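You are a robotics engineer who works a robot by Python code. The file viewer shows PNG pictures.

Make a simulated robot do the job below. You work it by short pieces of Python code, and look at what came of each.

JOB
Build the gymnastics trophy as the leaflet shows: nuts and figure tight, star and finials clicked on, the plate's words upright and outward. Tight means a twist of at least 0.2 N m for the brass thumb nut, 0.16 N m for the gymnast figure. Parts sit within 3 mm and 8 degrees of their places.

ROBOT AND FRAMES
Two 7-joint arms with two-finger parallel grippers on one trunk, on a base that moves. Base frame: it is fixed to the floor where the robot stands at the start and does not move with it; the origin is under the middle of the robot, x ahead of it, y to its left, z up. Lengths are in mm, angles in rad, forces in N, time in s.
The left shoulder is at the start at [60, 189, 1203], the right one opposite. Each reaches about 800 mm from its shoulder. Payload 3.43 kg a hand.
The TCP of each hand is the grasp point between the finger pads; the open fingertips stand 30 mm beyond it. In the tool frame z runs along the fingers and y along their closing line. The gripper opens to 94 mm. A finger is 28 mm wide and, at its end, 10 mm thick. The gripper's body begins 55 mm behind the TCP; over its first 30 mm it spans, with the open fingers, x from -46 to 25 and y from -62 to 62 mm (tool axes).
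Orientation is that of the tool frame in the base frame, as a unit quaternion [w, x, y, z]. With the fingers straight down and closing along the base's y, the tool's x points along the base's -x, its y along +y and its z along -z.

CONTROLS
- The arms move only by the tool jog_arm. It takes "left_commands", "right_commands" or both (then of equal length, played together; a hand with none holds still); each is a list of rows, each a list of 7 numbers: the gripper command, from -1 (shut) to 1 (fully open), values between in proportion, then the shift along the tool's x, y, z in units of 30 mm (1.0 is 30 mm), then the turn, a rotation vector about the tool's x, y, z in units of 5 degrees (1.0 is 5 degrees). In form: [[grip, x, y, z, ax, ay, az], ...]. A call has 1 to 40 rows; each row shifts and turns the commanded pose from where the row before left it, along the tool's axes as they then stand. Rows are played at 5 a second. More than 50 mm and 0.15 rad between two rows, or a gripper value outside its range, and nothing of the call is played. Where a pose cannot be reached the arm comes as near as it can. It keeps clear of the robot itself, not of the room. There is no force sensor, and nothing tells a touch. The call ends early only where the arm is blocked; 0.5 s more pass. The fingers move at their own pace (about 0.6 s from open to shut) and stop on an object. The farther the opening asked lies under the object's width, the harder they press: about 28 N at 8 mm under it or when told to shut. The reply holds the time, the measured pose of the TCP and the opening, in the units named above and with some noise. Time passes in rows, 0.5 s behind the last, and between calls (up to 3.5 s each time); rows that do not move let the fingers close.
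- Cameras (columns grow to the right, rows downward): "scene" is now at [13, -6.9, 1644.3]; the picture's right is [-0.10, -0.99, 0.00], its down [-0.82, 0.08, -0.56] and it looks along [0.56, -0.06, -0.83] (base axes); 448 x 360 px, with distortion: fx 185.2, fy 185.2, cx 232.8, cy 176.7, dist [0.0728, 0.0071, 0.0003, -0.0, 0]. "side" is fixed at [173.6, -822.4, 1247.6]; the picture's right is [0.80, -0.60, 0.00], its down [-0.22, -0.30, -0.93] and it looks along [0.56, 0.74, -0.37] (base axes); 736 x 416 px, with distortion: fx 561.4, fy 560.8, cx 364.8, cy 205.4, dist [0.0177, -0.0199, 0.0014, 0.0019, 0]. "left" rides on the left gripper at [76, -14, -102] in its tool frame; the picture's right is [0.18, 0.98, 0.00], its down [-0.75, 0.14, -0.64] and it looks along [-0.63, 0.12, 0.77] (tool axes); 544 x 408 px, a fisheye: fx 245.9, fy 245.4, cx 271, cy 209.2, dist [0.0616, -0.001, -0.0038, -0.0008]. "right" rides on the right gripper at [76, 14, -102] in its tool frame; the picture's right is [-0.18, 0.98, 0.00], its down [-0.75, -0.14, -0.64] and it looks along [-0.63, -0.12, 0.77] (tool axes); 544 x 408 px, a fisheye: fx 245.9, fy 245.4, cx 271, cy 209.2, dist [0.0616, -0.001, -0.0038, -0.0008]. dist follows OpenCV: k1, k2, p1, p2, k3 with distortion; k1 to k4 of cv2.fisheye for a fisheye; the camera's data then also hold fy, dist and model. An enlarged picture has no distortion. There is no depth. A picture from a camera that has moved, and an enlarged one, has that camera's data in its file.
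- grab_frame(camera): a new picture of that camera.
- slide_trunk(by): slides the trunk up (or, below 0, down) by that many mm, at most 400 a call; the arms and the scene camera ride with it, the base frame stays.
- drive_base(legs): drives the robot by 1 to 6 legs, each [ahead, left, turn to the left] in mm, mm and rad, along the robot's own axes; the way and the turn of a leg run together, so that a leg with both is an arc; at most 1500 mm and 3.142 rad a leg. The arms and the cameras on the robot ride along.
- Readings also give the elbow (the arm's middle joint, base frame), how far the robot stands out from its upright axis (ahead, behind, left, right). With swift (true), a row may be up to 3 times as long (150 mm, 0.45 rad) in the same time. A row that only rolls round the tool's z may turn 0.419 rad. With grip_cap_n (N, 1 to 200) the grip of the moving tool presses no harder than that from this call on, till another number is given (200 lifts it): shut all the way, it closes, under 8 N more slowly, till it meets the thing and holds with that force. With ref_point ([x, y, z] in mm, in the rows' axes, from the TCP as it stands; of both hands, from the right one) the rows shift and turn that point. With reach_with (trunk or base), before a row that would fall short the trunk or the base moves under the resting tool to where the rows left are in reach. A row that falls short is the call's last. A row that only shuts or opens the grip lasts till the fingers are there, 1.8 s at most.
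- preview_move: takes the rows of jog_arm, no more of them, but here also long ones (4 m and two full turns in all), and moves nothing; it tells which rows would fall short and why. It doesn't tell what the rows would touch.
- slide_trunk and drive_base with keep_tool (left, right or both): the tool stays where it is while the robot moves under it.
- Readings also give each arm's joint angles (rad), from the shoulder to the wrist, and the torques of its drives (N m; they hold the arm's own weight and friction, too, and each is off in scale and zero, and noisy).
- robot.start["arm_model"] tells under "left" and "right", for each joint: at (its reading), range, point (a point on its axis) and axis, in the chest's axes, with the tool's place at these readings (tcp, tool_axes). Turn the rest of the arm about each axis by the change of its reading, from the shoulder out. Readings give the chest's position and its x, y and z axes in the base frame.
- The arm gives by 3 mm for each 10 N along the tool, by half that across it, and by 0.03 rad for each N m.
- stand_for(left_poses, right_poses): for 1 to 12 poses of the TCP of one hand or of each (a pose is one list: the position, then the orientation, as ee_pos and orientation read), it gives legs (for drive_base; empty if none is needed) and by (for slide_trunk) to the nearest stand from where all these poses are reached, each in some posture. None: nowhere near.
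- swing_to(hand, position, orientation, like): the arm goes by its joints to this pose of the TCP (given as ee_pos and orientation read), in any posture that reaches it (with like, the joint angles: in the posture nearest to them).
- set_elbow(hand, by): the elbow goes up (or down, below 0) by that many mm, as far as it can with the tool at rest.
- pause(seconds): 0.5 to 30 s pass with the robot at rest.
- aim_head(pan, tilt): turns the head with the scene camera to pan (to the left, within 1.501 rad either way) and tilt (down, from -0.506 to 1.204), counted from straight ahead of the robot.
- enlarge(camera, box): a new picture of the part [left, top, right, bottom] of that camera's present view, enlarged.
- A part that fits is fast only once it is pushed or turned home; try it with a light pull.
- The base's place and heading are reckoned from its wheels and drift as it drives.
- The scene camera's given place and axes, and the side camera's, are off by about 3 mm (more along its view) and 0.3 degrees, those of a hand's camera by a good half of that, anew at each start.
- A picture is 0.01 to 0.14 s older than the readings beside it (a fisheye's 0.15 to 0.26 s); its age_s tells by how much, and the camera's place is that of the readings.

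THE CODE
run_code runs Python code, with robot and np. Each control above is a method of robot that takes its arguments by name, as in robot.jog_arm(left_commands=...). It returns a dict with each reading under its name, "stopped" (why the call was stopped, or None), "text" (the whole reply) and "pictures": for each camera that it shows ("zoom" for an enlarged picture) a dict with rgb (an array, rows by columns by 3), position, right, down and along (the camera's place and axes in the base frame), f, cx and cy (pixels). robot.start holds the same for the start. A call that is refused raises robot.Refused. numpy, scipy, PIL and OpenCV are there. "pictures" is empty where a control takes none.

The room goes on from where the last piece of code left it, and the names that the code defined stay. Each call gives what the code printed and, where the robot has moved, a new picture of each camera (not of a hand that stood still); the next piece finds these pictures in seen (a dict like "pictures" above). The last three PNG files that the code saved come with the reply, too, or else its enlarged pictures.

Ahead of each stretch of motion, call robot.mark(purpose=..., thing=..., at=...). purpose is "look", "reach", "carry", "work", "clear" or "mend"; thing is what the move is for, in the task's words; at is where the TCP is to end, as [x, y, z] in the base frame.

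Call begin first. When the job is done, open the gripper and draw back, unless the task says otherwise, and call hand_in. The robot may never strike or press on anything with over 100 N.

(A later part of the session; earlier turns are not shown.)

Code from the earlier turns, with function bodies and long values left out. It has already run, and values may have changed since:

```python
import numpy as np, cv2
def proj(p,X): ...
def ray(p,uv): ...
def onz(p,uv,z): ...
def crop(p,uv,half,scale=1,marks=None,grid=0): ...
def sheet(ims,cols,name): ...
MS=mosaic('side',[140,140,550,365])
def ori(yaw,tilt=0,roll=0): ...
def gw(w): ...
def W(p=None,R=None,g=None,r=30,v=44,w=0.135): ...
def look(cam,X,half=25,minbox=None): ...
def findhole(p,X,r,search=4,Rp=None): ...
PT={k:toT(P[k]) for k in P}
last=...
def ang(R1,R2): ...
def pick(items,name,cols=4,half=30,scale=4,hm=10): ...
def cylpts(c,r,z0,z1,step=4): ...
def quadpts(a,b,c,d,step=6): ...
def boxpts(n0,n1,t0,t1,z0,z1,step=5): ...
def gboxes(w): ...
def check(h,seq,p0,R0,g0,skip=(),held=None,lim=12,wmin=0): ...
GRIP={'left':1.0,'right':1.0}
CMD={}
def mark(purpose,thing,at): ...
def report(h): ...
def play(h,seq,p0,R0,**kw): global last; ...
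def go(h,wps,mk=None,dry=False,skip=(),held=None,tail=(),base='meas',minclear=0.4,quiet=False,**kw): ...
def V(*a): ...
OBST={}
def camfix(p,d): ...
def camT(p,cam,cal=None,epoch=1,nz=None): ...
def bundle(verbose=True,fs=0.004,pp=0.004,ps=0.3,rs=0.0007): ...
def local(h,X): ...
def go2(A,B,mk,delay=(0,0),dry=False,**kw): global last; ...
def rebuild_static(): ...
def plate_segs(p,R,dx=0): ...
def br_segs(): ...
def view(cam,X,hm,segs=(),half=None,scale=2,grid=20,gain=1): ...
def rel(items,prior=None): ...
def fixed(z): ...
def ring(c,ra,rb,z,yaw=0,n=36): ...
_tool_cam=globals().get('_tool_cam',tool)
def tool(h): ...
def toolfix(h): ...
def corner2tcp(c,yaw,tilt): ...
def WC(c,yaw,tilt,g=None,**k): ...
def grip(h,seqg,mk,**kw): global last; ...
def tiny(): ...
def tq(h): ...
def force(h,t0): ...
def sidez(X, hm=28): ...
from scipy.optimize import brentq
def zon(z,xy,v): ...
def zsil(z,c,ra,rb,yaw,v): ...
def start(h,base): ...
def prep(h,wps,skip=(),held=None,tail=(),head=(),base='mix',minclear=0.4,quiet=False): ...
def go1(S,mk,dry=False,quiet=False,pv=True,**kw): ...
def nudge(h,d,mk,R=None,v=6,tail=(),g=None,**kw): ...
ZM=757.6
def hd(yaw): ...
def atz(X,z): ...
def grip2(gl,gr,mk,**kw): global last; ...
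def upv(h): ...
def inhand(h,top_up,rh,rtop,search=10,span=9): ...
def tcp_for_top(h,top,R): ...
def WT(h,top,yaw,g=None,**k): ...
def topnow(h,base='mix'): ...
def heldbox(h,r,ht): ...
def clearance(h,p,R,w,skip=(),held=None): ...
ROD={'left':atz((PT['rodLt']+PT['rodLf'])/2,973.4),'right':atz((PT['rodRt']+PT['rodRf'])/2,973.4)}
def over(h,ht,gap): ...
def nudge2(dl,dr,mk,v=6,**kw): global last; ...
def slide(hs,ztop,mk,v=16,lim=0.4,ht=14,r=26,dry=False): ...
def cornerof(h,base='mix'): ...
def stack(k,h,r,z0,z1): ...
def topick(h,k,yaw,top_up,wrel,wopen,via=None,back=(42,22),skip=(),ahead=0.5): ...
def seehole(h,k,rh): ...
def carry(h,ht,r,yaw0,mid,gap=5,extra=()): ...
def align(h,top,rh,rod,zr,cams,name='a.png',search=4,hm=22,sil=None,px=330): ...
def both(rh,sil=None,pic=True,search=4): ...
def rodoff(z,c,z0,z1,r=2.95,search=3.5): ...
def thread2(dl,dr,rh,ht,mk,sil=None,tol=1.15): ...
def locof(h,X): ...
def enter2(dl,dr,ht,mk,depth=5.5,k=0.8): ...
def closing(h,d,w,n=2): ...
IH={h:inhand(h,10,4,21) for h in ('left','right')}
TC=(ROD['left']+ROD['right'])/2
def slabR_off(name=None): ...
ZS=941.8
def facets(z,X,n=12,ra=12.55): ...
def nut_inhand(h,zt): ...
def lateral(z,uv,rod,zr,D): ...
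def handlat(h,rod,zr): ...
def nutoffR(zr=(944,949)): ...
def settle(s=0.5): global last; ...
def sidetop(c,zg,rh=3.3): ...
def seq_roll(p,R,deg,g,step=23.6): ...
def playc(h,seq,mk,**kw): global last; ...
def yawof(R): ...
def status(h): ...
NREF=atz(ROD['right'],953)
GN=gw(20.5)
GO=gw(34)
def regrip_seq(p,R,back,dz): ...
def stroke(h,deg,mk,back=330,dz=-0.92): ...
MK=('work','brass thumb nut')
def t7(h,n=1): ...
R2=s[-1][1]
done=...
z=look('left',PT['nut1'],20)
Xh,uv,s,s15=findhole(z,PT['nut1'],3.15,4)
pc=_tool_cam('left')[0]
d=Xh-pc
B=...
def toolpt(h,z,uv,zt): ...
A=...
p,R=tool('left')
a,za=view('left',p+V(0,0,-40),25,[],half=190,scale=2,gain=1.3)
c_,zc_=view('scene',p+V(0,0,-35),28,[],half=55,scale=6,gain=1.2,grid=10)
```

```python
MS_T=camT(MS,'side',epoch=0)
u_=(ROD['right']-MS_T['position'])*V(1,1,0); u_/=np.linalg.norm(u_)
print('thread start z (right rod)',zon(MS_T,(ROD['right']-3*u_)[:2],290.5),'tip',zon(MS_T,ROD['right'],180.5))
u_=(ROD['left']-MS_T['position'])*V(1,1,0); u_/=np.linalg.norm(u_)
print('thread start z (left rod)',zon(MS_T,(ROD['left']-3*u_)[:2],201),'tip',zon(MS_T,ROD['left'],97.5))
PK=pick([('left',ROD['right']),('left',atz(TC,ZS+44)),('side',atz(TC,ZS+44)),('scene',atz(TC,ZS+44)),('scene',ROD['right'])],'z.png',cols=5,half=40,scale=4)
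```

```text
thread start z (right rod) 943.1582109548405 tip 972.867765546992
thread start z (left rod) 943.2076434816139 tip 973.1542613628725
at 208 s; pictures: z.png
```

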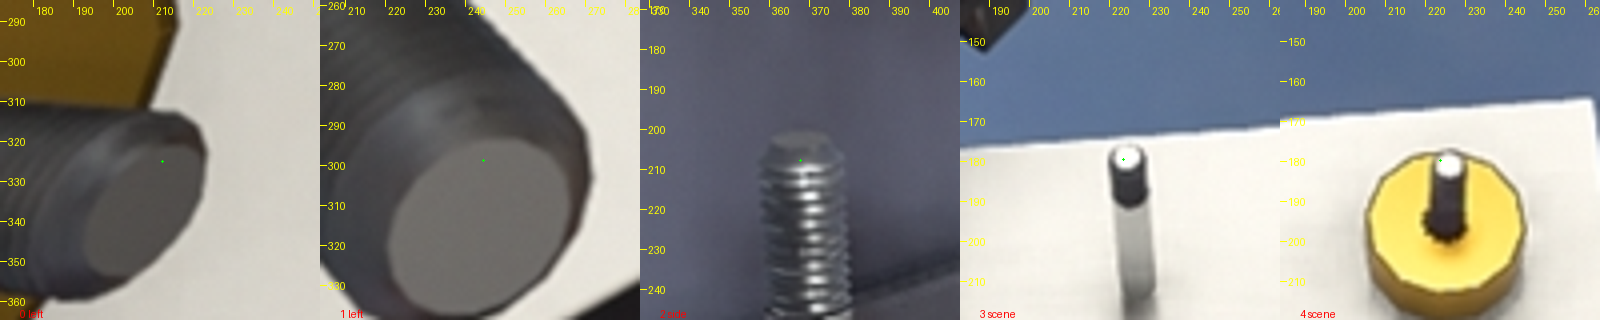

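```python
def leftrod(za,uv_thread,zR,uvR):
    def f(dz):
        XR=onz(zR,uvR,973.0+dz); q=onz(za,uv_thread,943.2+dz); u=(q-za['position'])*V(1,1,0); XL=q+3*u/np.linalg.norm(u); return XL,XR
    dz=brentq(lambda v: np.linalg.norm((f(v)[0]-f(v)[1])[:2])-124.05,-8,8); return (dz,)+f(dz)
dz,XL,XR=leftrod(za,(271,162),PK[0],(208,337.5)); p,R=_tool_cam('left'); nt=p+R@toolpt('left',za,(269.5,385.5),20.7)
print(dz,XL,XR,'nut',nt,'offset',(nt-XL)[:2],'gap',nt[2]-11-973-dz)
zt=zon(PK[2],TC,202.5); print('centre stud top',zt, onz(PK[1],(243.5,315.5),zt+dz))
ims=[]
for k in ('bFR','bBR'):
    z=look('side',PT[k],10); ims.append(crop(z,proj(z,PT[k])[0],25,6,marks=[proj(z,PT[k])[0]],grid=10)); ims.append(crop(MS_T,proj(MS_T,PT[k])[0],25,6,marks=[proj(MS_T,PT[k])[0]],grid=10))
sheet(ims,4,'z.png'); print(rodoff(look('side',atz(ROD['right'],963),14),ROD['right'],957,970))
```

```text
-0.48951348344812645 [  0.43  62.69 942.71] [ -0.82 -61.35 972.51] nut [  0.95  62.16 988.03] offset [ 0.52 -0.53] gap 4.51704501356844
centre stud top 987.2990020241962 [  0.07   1.23 986.81]
(np.float64(-0.13999999999999702), array([-0.67,  0.74,  0.  ]), 5.191699619780099)
at 208 s; pictures: z.png
```

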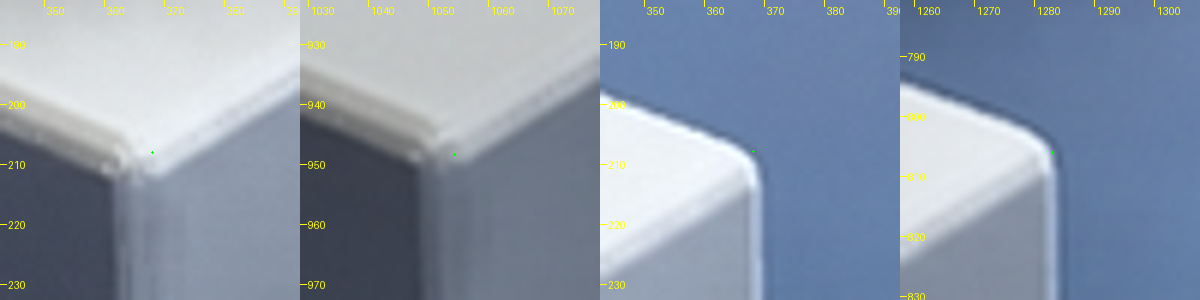

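```python
T0=tq('left'); print(T0); B7=[T0[6]]
A=prep('left',[W(CMD['left'][0]+V(-0.5,0.5,-3),v=3,r=0.5),W(CMD['left'][0]+V(-0.5,0.5,-8),v=3)],base='cmd',minclear=-99,quiet=True); go1(A,MK,pv=False); F_=force('left',T0); print(F_); B7.append(tq('left')[6])
if F_[2]>-4:
    nudge('left',(0,0,-22.5),MK,v=8,tail=[-1]); print(force('left',T0),tq('left')); B7.append(tq('left')[6])
p,R=tool('left'); print(p[2]-20.7-11-ZS)
view('left',p+V(0,0,-25),25,[],half=210,scale=1,gain=1.3,grid=0)[0].save('z.png')
```

```text
[-0.23 -8.26 -7.99 -2.71  0.02 -0.06 -0.04]
left at [   1.1    61.77 1000.96] w 24.7 err [ 0.04 -0.66 -1.14] ang [ 0.17 -0.11 -0.1 ] q [-0.43 -0.09  0.81  1.8  -0.01  0.61  2.79] chest 1152.2 t 208.7 
[-1.06 -1.83  0.61]
left moved [ -0.27  -0.68 -21.12] asked [  0.    0.  -22.5] w 24.7 
[ 1.26  1.91 -4.73] [ 0.44 -6.65 -6.92 -1.94 -0.26 -0.06 -0.04]
6.3418013163371825
at 210 s; pictures: scene, left, side, z.png
```

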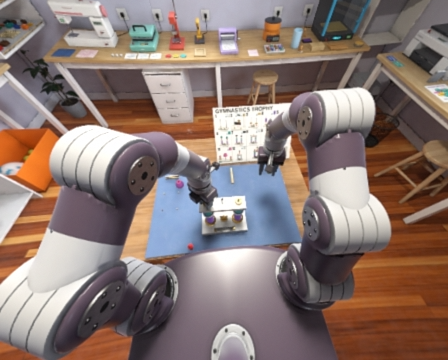

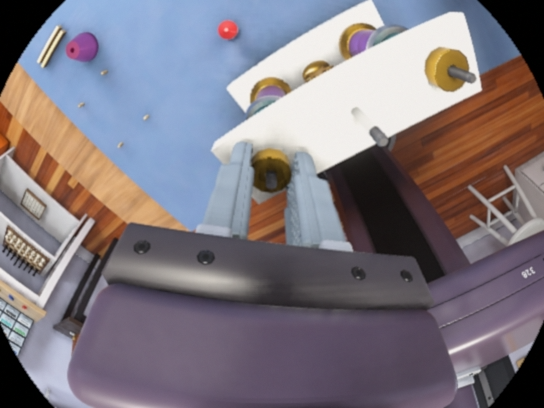

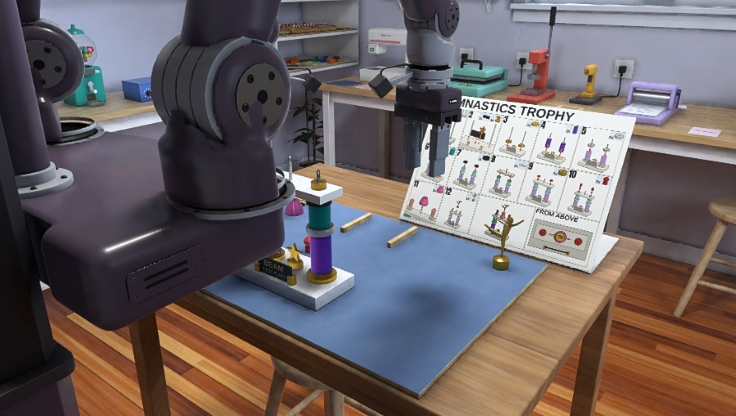

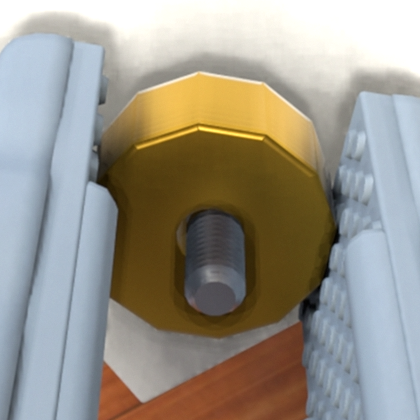

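```python
def protr(h,zt):
    """picture of the rod's tip over the nut"""
    p,R=_tool_cam(h); return view(h,p+R@V(0,0,12),22,[],half=150,scale=1.2,gain=1.2,grid=20)[0]
p,R=CMD['left']; sh=R@V(-0.4,0,0); p=p+sh+V(0,0,-0.3)
playc('left',[(p,R,GN)]+seq_roll(p,R,315,GN),MK); status('left'); print(force('left',T0)); ims=[protr('left',0)]; B7.append(tq('left')[6])
CMD['left']=(CMD['left'][0],CMD['left'][1])
def stroke(h,deg,mk,back=315,dz=-0.87,shift=None):
    p,R=CMD[h]; s=[]
    if back:
        s=regrip_seq(p,R,back,dz)
        if shift is not None: s[-2:]=[(a+shift,b,c) for a,b,c in s[-2:]]
        p,R=s[-1][:2]
    playc(h,s+seq_roll(p,R,deg,GN),mk); status(h)
stroke('left',315,MK,dz=0.3,shift=sh); ims.append(protr('left',0)); B7.append(tq('left')[6])
sheet(ims,2,'z.png')
```

```text
left z 979.9 xy [ 0.83 61.36] yaw 179.7 (cmd 180.0) w 24.9 q7 -2.714 tq [ 0.13 -7.54 -6.82 -1.9  -0.02  0.11 -0.03] t 213.3
[-0.56  1.47 -2.16]
left z 978.4 xy [ 0.17 61.1 ] yaw 179.7 (cmd 180.0) w 24.8 q7 -2.705 tq [-0.63 -9.03 -8.29 -2.93 -0.15  0.21 -0.05] t 220.8
at 221 s; pictures: scene, left, side, z.png
```

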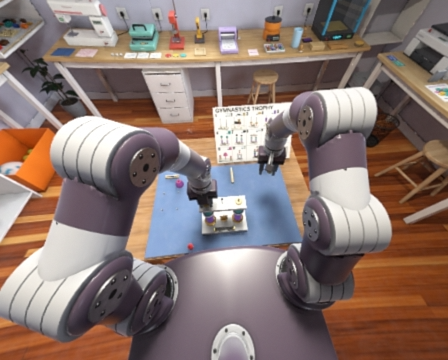

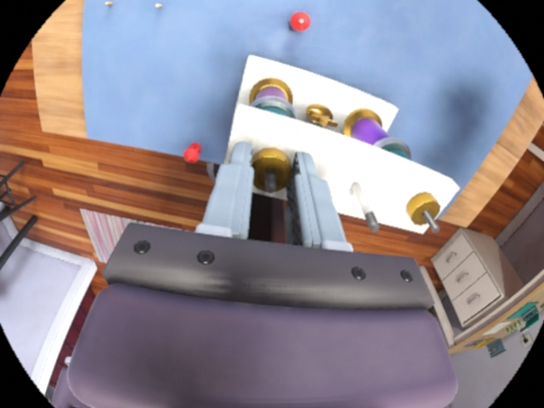

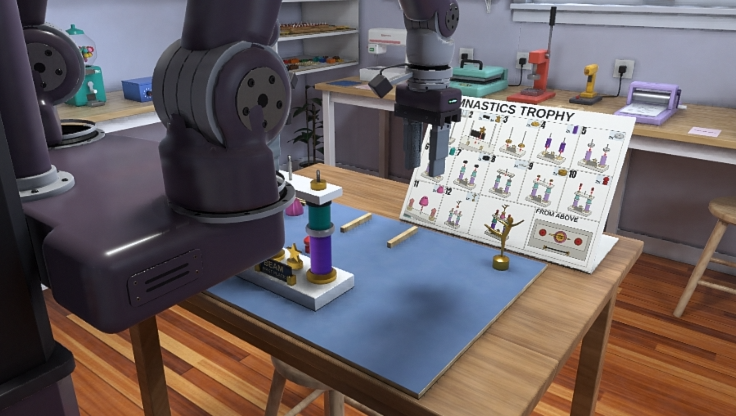

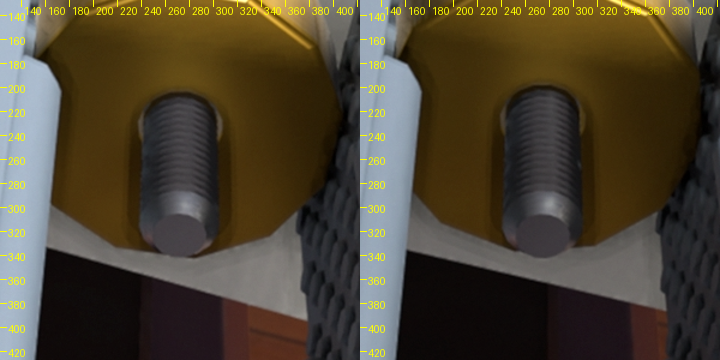

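```python
for i in range(3):
    stroke('left',315,MK,dz=-0.8); B7.append(tq('left')[6])
    if abs(tq('left')[6]+0.04)>0.13: break
settle(); p,R=_tool_cam('left'); a,za=view('left',p+R@V(0,0,12),22,[],half=150,scale=2.4,gain=1.2,grid=20)
b,zb_=view('side',NREF,25,[],half=60,scale=6,gain=1.3,grid=10); sheet([a,b],2,'z.png'); print(B7)
```

```text
left z 978.1 xy [-0.06 61.96] yaw 179.6 (cmd 180.0) w 24.8 q7 -2.726 tq [ 1.03 -8.54 -7.92 -2.98 -0.38 -0.16 -0.07] t 228.4
left z 976.6 xy [ 0.1  61.99] yaw 179.6 (cmd 180.0) w 24.8 q7 -2.716 tq [ 0.64 -9.34 -7.17 -1.75 -0.41  0.07 -0.07] t 235.8
left z 976.7 xy [ 0.01 61.36] yaw 179.6 (cmd 180.0) w 24.8 q7 -2.716 tq [ 0.55 -9.45 -8.24 -2.96 -0.2  -0.58 -0.04] t 243.3
[np.float64(-0.04), np.float64(0.07), np.float64(-0.04), np.float64(-0.03), np.float64(-0.05), np.float64(-0.07), np.float64(-0.07), np.float64(-0.04)]
at 244 s; pictures: scene, side, z.png
```

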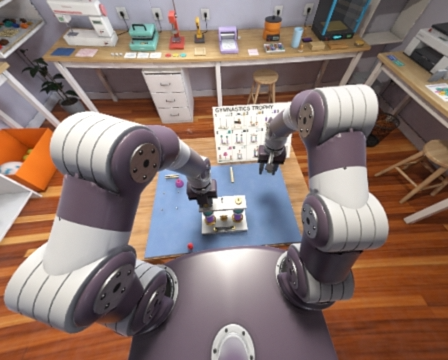

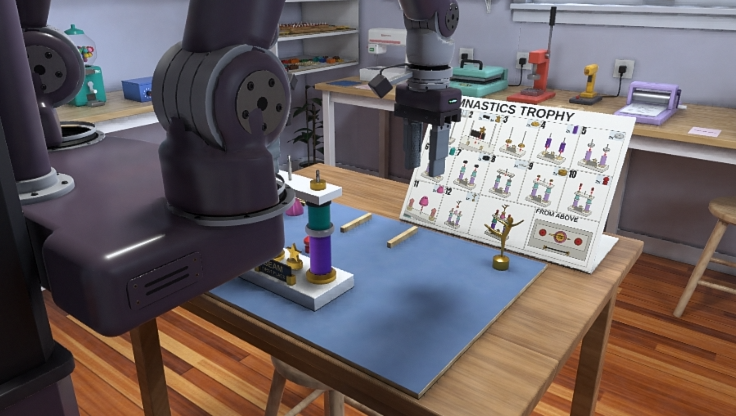

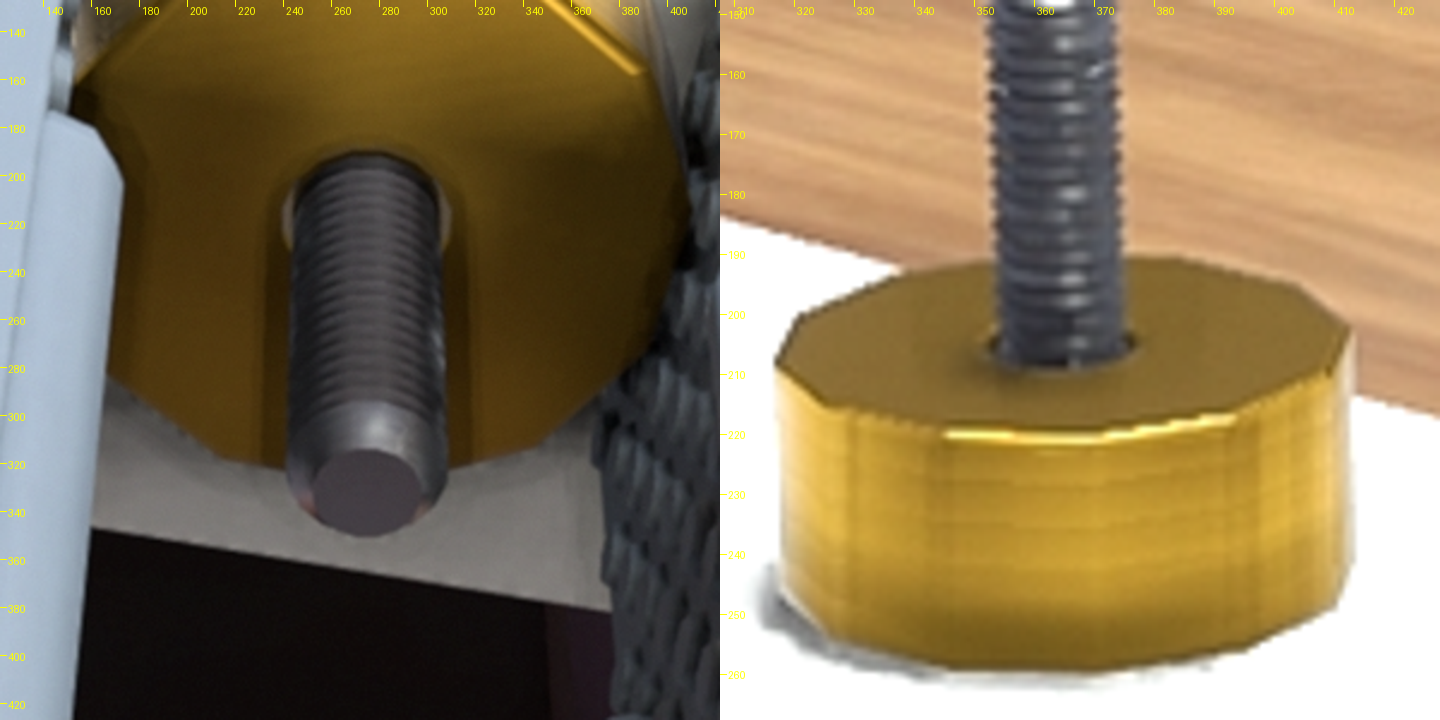

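```python
def onaxis(h,z,uv,x0=0):
    p,R=_tool_cam(h); o_,d_=ray(z,uv); a_=R.T@(o_-p); b_=R.T@d_; s=-((a_[:2]-V(x0,0))@b_[:2])/(b_[:2]@b_[:2]); return a_+b_*s
h1=onaxis('left',za,(274.5,219)); h2=onaxis('left',za,(275,332.5)); print(h1,h2,'left protrusion',h1[2]-h2[2])
z=look('side',ROD['right'],14); print('right: nut top',zon(zb_,ROD['right']+V(-1,0,0),205.2))
PK=pick([('side',ROD['right']),('scene',ROD['right']),('left',ROD['right']),('left',atz(ROD['right'],953))],'z.png',cols=4,half=40,scale=4)
print(force('left',T0))
```

```text
[ 0.04  0.24 22.01] [0.05 0.26 3.44] left protrusion 18.577227976639165
right: nut top 953.9795249315447
[0.94 1.17 1.52]
at 244 s; pictures: z.png
```

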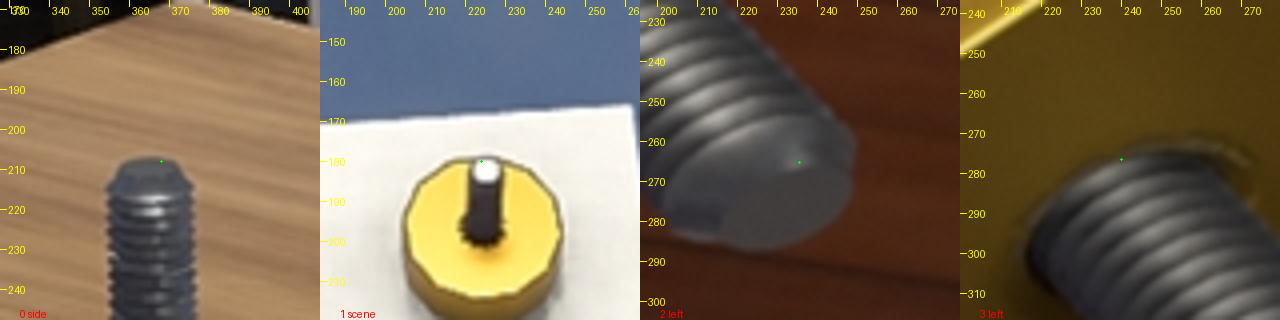

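```python
stroke('left',135,MK,dz=-0.2,shift=V(-0.3,0,0)); done=135
def seated(): return tq('left')[6]+0.04<-0.1 or abs(last['left_width']-24.8)>0.5
while not seated() and done<315:
    stroke('left',45,MK,back=0); done+=45
print(done); protr('left',0).save('z.png')
```

```text
left z 976.0 xy [ 0.7  62.59] yaw -0.2 (cmd -0.0) w 24.8 q7 0.422 tq [-0.73 -9.05 -6.92 -1.53 -0.14  0.35 -0.07] t 249.6
left z 975.9 xy [ 1.02 61.85] yaw -45.1 (cmd -45.0) w 24.8 q7 -0.361 tq [-0.44 -8.44 -6.77 -1.45 -0.15  0.42 -0.05] t 250.4
left z 976.4 xy [ 0.86 62.19] yaw -90.0 (cmd -90.0) w 24.8 q7 -1.131 tq [-0.05 -9.   -7.09 -2.   -0.17 -0.02  0.05] t 251.5
left z 976.3 xy [ 0.38 62.51] yaw -135.1 (cmd -135.0) w 24.8 q7 -1.929 tq [ 0.05 -9.35 -7.35 -1.74 -0.02 -0.03 -0.1 ] t 252.2
left z 976.1 xy [ 1.38 62.5 ] yaw 179.8 (cmd 180.0) w 24.8 q7 -2.71 tq [-0.22 -8.61 -7.36 -1.68 -0.06  0.03 -0.09] t 253.1
315
at 253 s; pictures: scene, side, z.png
```

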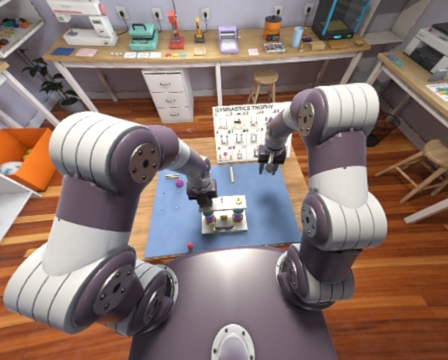

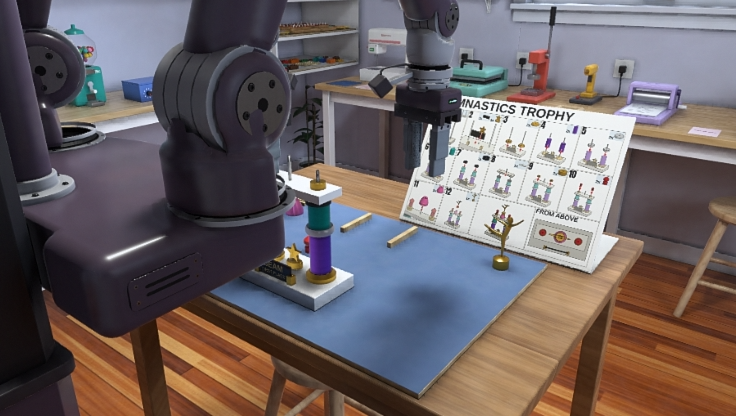

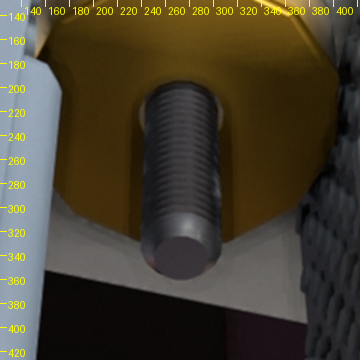

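```python
a_old=view.__globals__['crop'](za,(272,270),110,3,grid=20)
print(t7('left',3)); p,R=_tool_cam('left'); a,za2=view('left',p+R@V(0,0,12),22,[],half=110,scale=3,gain=1.0,grid=20); print(za['f'],za2['f'])
sheet([a_old,a],2,'z.png')
```

```text
-0.05000000000000001
1501.8269980175469 1501.8269980175469
at 254 s; pictures: scene, side, z.png
```

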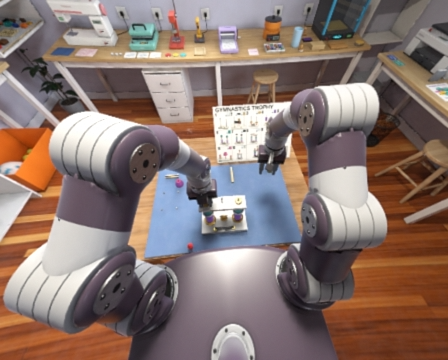

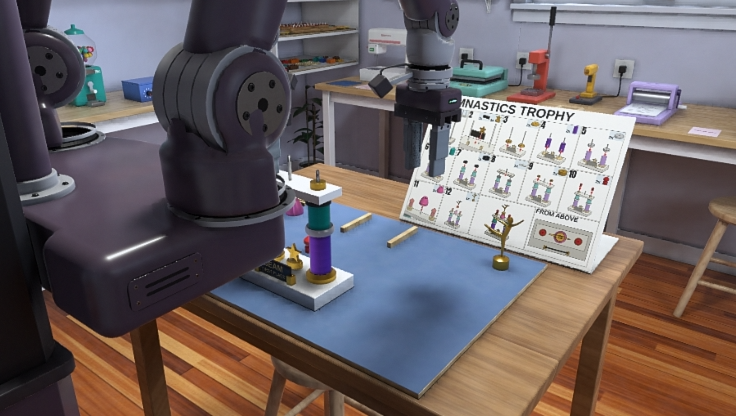

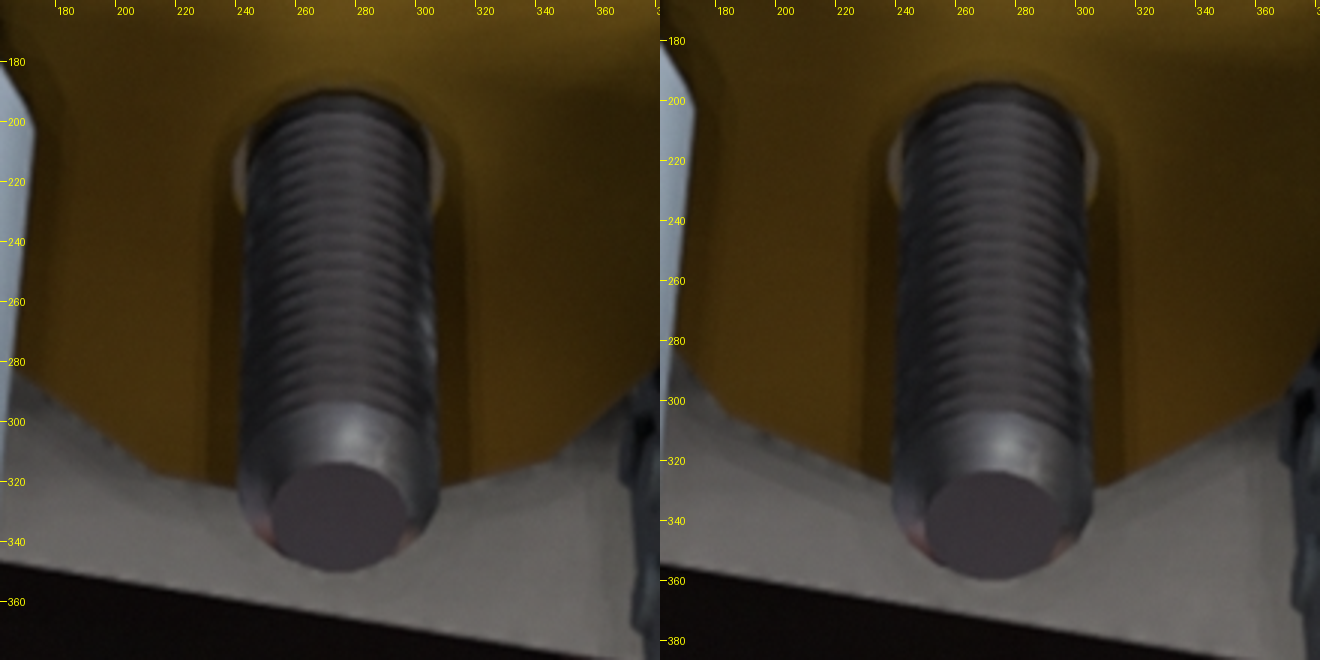

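```python
def tighten(h,base,sgn,target,maxdeg,first=15,mk=MK,coarse=15,fine=5):
    done=0; a=0
    while a<target and done<maxdeg:
        stp=first if done==0 else (coarse if a<0.09 else fine)
        p,R=CMD[h]; playc(h,seq_roll(p,R,stp,GRIP[h]),mk); done+=stp
        a=sgn*(tq(h)[6]-base)
        if a>0.08: a=sgn*(t7(h,2)-base)
        print(done,'torque',round(a,3),'w',last[h+'_width'],'lag',round((yawof(tool(h)[1])-yawof(CMD[h][1])+180)%360-180,1),end=' | ')
    print(); return a
p,R=CMD['left']; s=[(p,R,GO)]+seq_roll(p,R,-247.5,GO); R2=s[-1][1]
playc('left',s+[(p,R2,GO),(p,R2,-1)],MK); status('left')
a=tighten('left',-0.045,-1,0.30,230,first=30); status('left'); protr('left',0).save('z.png')
```

```text
left z 976.3 xy [ 1.08 62.14] yaw 67.4 (cmd 67.5) w 23.4 q7 1.627 tq [-1.32 -8.4  -7.12 -2.29  0.13  0.28 -0.13] t 257.5
30 torque 0.085 w 23.1 lag 0.2 | 45 torque 0.205 w 23.1 lag 0.3 | 50 torque 0.285 w 23.1 lag 0.2 | 55 torque 0.36 w 23.4 lag 0.1 | 
left z 976.0 xy [ 0.18 61.27] yaw 12.6 (cmd 12.5) w 23.4 q7 0.66 tq [-1.29 -8.7  -6.45 -1.04  0.19  0.46 -0.35] t 262.0
at 262 s; pictures: scene, left, side, z.png
```

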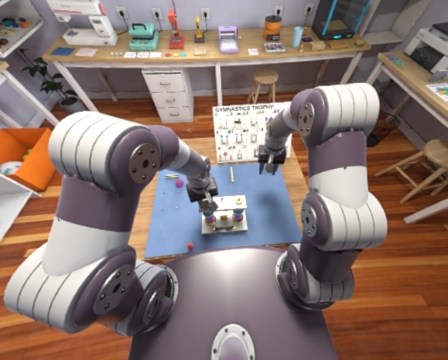

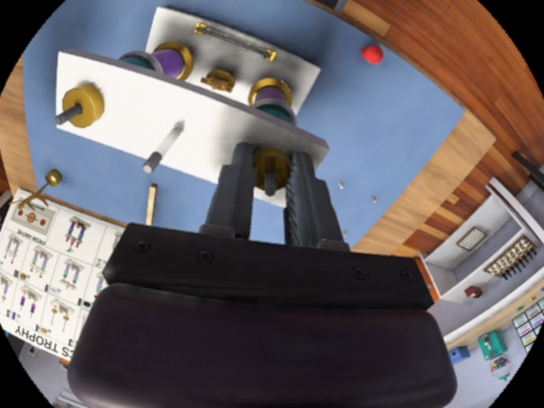

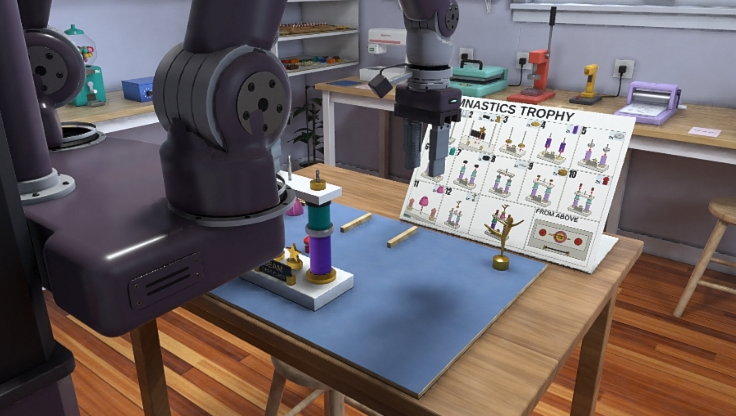

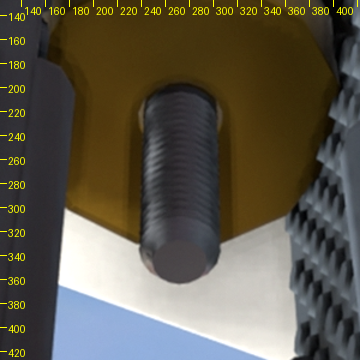

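```python
OBST['nutL']=cylpts(ROD['left'],13,ZS,ZS+12); ZS=942.6
print(PT['fin1'],PT['fin2'])
p,R=CMD['left']
def finpath(h,k,yaw,via,head):
    g=atz(PT[k],ZM+8+30)
    return prep(h,via+[W(g+V(0,0,60),ori(yaw),gw(40),r=25),W(g+V(0,0,12),r=2,v=28),W(g,v=10)],head=head,base='cmd' if head else 'mix',skip=('nutL','slab') if head else ())
for y in (60,90,-70,-90):
    A=finpath('left','fin1',y,[W(p+V(0,0,50),r=20,v=30),W(V(-60,175,1010),ori((y+12)/2),gw(40),r=50)],[gw(40)]); go1(A,None,dry=True)
for y in (-90,-120,150,180):
    try:
        B=finpath('right','fin2',y,[W(V(130,-20,960),ori(y*0.7),r=50)],[]); go1(B,None,dry=True)
    except RuntimeError as e: print(y,'no')
tiny()
```

```text
[-102.68  148.4   791.71] [ 96.1   54.07 791.59]
left 16 rows; near: {'fin1': (9.0, 'finger', 12), 'mat': (8.0, 'finger', 14)}
every row is in reach
left 18 rows; near: {'fin1': (9.0, 'finger', 14), 'mat': (8.0, 'finger', 16)}
every row is in reach
left 19 rows; near: {'fin1': (9.0, 'finger', 15), 'mat': (8.0, 'finger', 17)}
every row is in reach
left 21 rows; near: {'fin1': (9.0, 'finger', 17), 'mat': (8.0, 'finger', 19)}
every row is in reach
right 16 rows; near: {'fin2': (9.0, 'finger', 13), 'mat': (8.0, 'finger', 15)}
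right hand would fall short: row 12, 13, 14, 15, 16 (row 12: the arm would meet the other arm; short by 25.0 mm and 0.07 rad; the last pose is in reach with the trunk moved by -200.0 mm; with reach_with the robot looks for a place from which the rows are in reach)
right 20 rows; near: {'fin2': (9.0, 'finger', 17), 'slab': (10.6, 'body', 16), 'mat': (8.0, 'finger', 19)}
right hand would fall short: row 16, 17 (row 16: the arm would meet the other arm; short by 25.0 mm and 0.105 rad; the last pose is in reach with the trunk moved by -200.0 mm; with reach_with the robot looks for a place from which the rows are in reach)
right 26 rows; near: {'fin2': (9.0, 'finger', 23), 'mat': (8.0, 'finger', 25)}
right hand would fall short: row 22, 23, 25 (row 22: the arm would meet the other arm; short by 23.0 mm and 0.122 rad; the last pose is in reach with the trunk moved by -200.0 mm; with reach_with the robot looks for a place from which the rows are in reach)
right 30 rows; near: {'fin2': (9.0, 'finger', 27), 'mat': (8.0, 'finger', 29)}
right hand would fall short: row 25, 26, 27, 28, 29, 30 (row 25: the arm would meet the other arm; short by 7.0 mm and 0.052 rad; the last pose is in reach with the trunk moved by -200.0 mm; with reach_with the robot looks for a place from which the rows are in reach)
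at 262 s; pictures: scene, side, z.png
```

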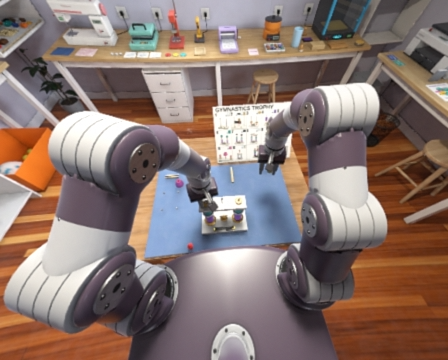

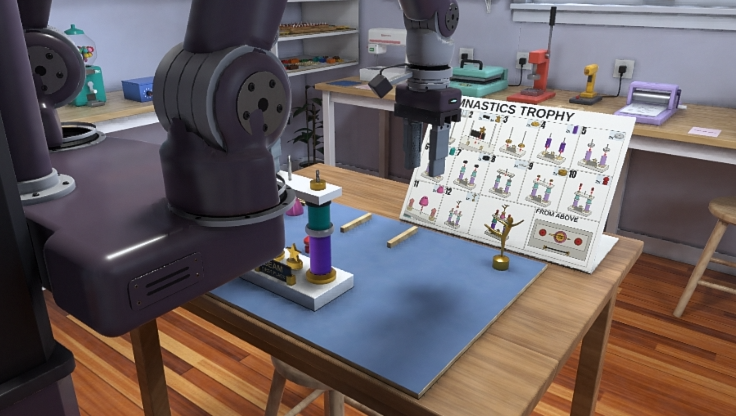

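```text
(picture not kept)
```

```python
A=finpath('left','fin1',60,[W(p+V(0,0,50),r=20,v=30),W(V(-60,175,1010),ori(36),gw(40),r=50)],[gw(40)])
B=finpath('right','fin2',-90,[W(V(135,-20,960),ori(-63),r=50)],[])
B['seq']+=[B['seq'][-1]]*2
go2(A,B,('reach','finials'),delay=(0,4))
ims=[]; ZZ={}
for h in ('left','right'):
    p,R=_tool_cam(h); im,ZZ[h]=view(h,p+R@V(0,0,20),24,[],half=200,scale=1.5,gain=1.2); ims.append(im)
sheet(ims,2,'z.png')
```

```text
left 16 rows; near: {'fin1': (9.0, 'finger', 12), 'mat': (8.0, 'finger', 14)}
right 16 rows; near: {'fin2': (9.0, 'finger', 13), 'mat': (8.0, 'finger', 15)}
22 rows, hands apart 201 every row is in reach
left at [-102.99  149.17  794.85] w 40.4 err [-0.31  0.77 -0.75] ang [ 0.14 -0.04 -0.3 ] q [-0.24  0.46  1.04  1.97  0.02 -0.34  1.26] chest 1149.7 t 266.8 
right at [ 95.71  54.49 795.58] w 40.4 err [-0.38  0.43 -0.02] ang [ 0.15  0.06 -0.07] q [-0.58  0.93  0.52  1.23  0.01  0.46  2.15] chest 1149.7 t 266.8
at 267 s; pictures: scene, right, left, side, z.png
```

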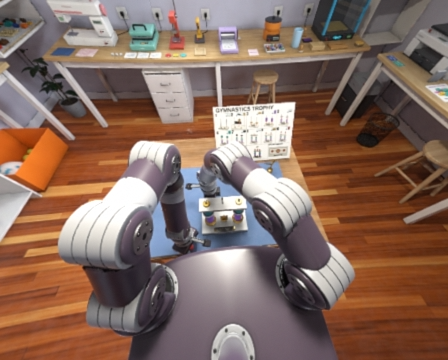

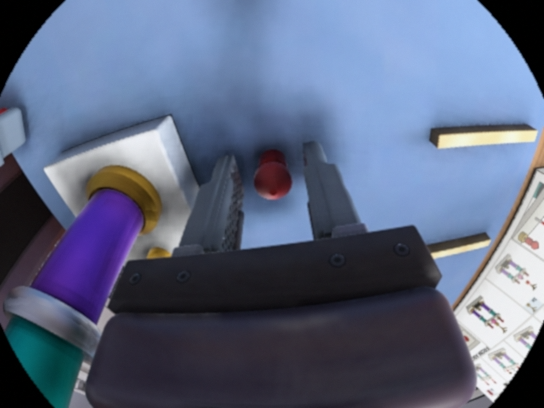

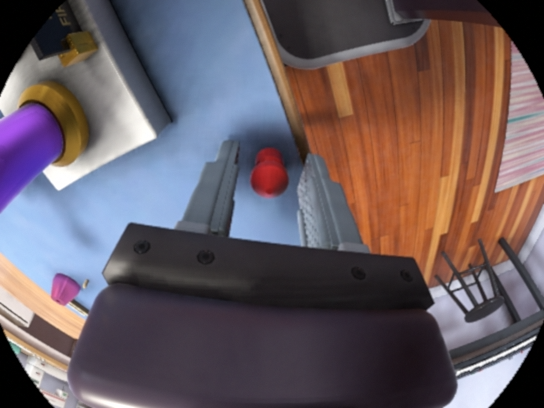

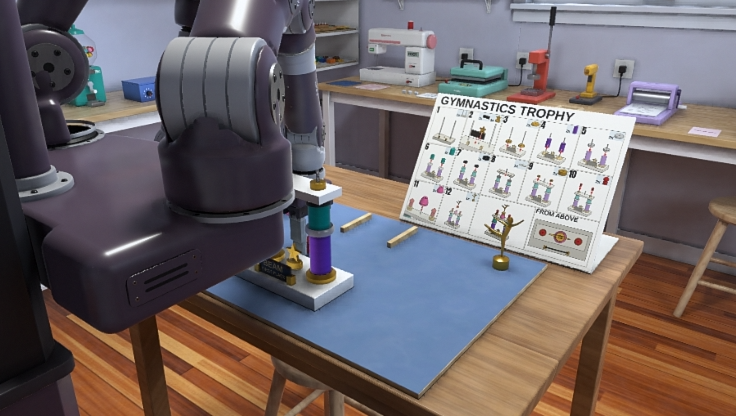

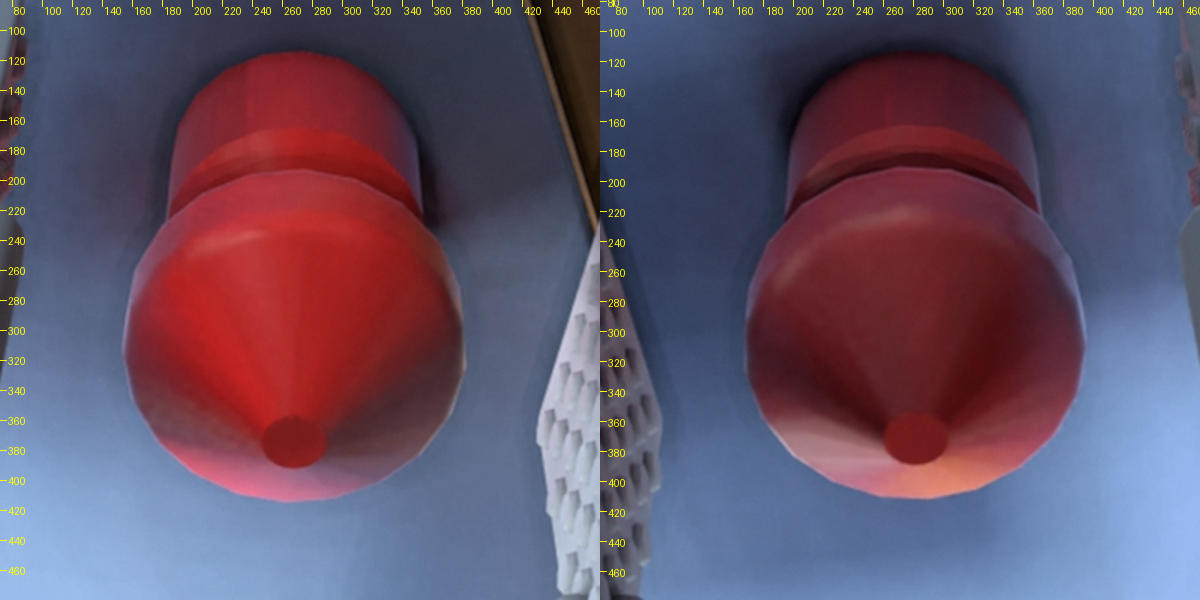

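```python
grip2([gw(26),-1,-1],[gw(26),-1,-1],('reach','finials'))
ims=[]; 
for h in ('left','right'):
    p,R=_tool_cam(h); im,ZZ[h]=view(h,p+R@V(0,0,20),24,[],half=200,scale=1.5,gain=1.2); ims.append(im)
sheet(ims,2,'a.png'); PICKZ={h:tool(h)[0][2] for h in ZZ}; print(PICKZ)
TOOLP={h:_tool_cam(h) for h in ZZ}
del OBST['fin1'],OBST['fin2']
IH={'left':V(0,0,3.4),'right':V(0,0,3.9)}
RR=ROD['right']+V(-1.6,-0.5,0)
pr_=CMD['right'][0]; pl_=CMD['left'][0]
A=prep('right',[W(pr_+V(8,0,60),r=30,v=30),W(V(104,45,1045),r=35),WT('right',RR+V(0,0,34+30),-90,r=18),WT('right',RR+V(0,0,34+5),-90,v=10)],held=heldbox('right',10.7,34),tail=[-1,-1])
B=prep('left',[W(pl_+V(0,0,50),r=30,v=30),W(V(-55,215,1000),ori(15))],held=heldbox('left',10.7,34))
go2(A,B,('carry','finials'))
p,R=tool('right')
a,za=view('right',p+V(0,0,-35),25,[],half=200,scale=1.5,gain=1.3)
b,zb_=view('side',p+V(0,0,-38),28,[],half=75,scale=4,gain=1.2,grid=10)
sheet([a,b],2,'z.png')
```

```text
w 20.2 20.5 
{'left': np.float64(794.754693180514), 'right': np.float64(795.8905433457273)}
right 18 rows; near: {'rodR': (3.9, 'held', 15)}
left 10 rows; near: {}
18 rows, hands apart 180 every row is in reach
right at [  -2.08  -60.75 1016.02] w 20.5 err [-1.45  1.26 -0.28] ang [-0.06 -0.07 -0.09] q [-0.44 -0.01  0.59  1.94 -0.01  0.61  2.01] chest 1149.6 t 271.9 
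left at [-55.88 215.65 999.82] w 20.2 err [-0.88  0.65 -0.18] ang [-0.19  0.02 -0.12] q [ 0.12 -0.05  0.45  2.36  0.01  0.39  0.13] chest 1149.6 t 271.9
at 272 s; pictures: scene, right, left, side, a.png, z.png
```

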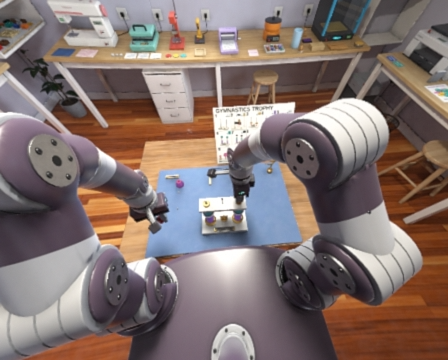

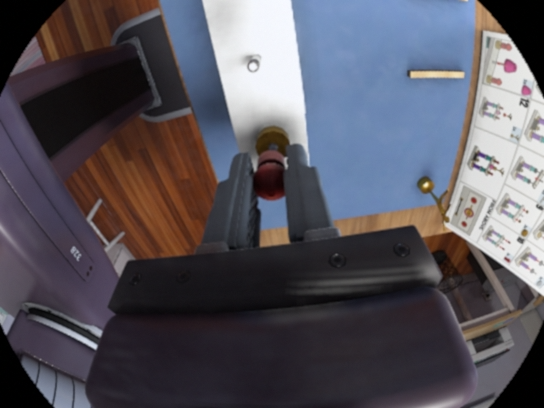

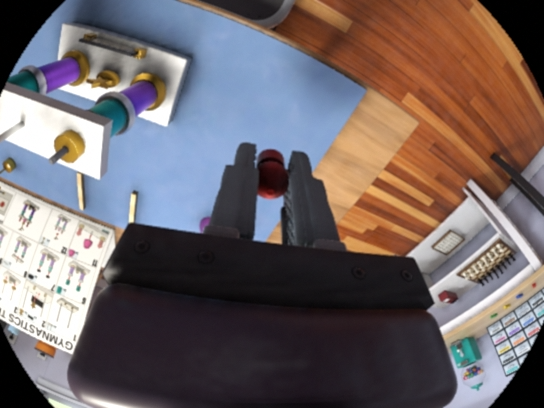

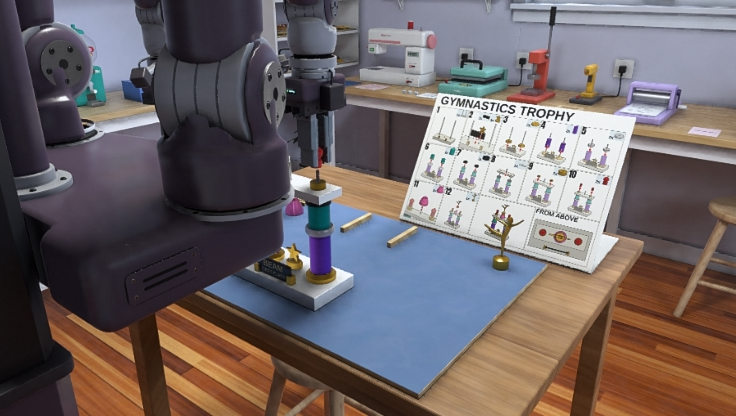

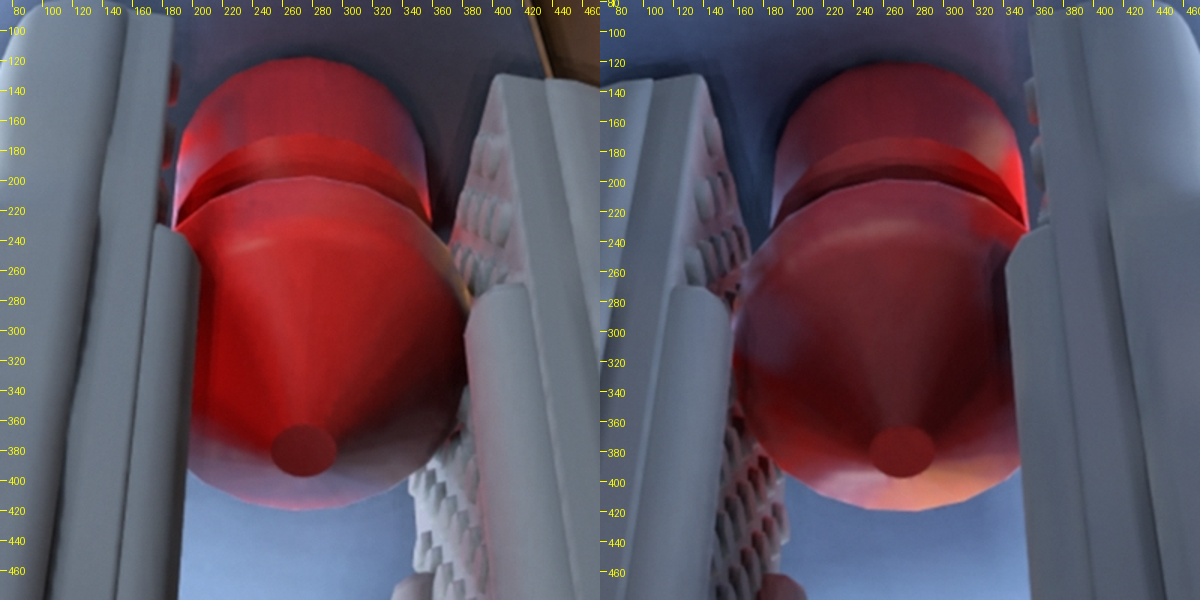

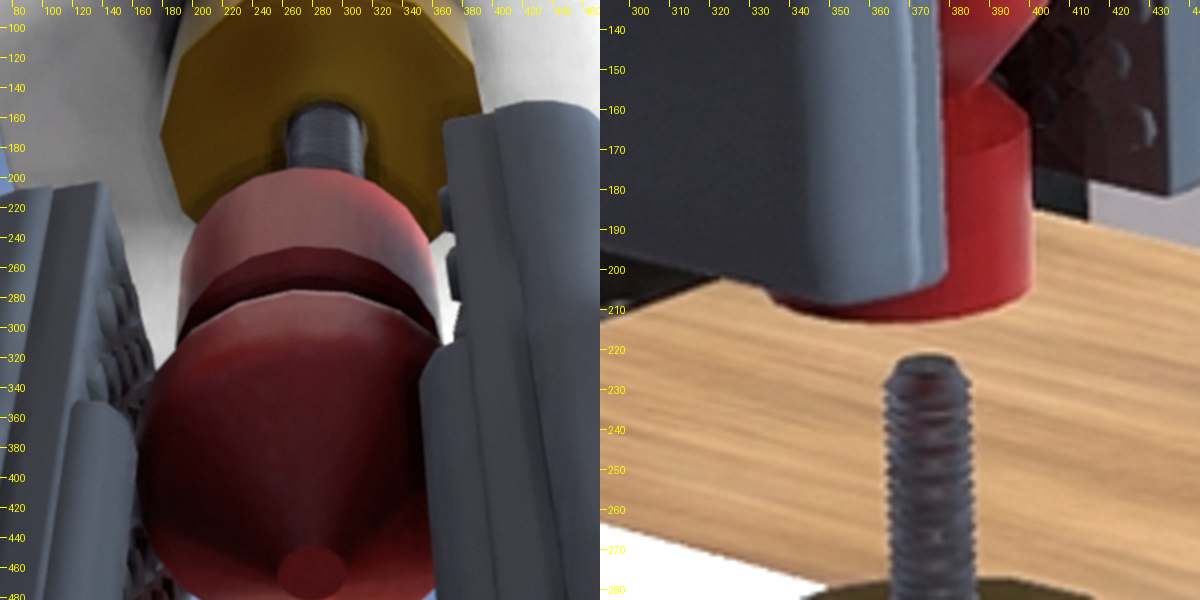

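```python
RT_=atz(RR,973.2)
X,res_,sd=rel([(za,(278,463),(289,178.5),atz(RR,953.9),V(0,0,34)),(zb_,(367.8,203.7),(374.3,223.7),RT_,V(0,0,0))]); d=X-RT_; print(d,res_)
print('in hand',toolpt('right',za,(278,463),4.0),'tcp minus bottom',tool('right')[0]-X)
MF=('carry','finial')
nudge('right',(-d[0],-d[1],1.3-d[2]),MF,v=3,tail=[-1,-1])
p,R=tool('right')
a,za=view('right',p+V(0,0,-35),25,[],half=200,scale=1.5,gain=1.3)
b,zb_=view('side',p+V(0,0,-38),28,[],half=75,scale=4,gain=1.2,grid=10)
sheet([a,b],2,'z.png')
```

```text
[-1.23  1.46  5.44] [0.15, 0.39]
in hand [-0.55 -0.25  4.  ] tcp minus bottom [-0.21 -0.19 37.39]
right moved [ 1.72 -1.9  -4.54] asked [ 1.23 -1.46 -4.14] w 20.5
at 273 s; pictures: scene, right, side, z.png
```

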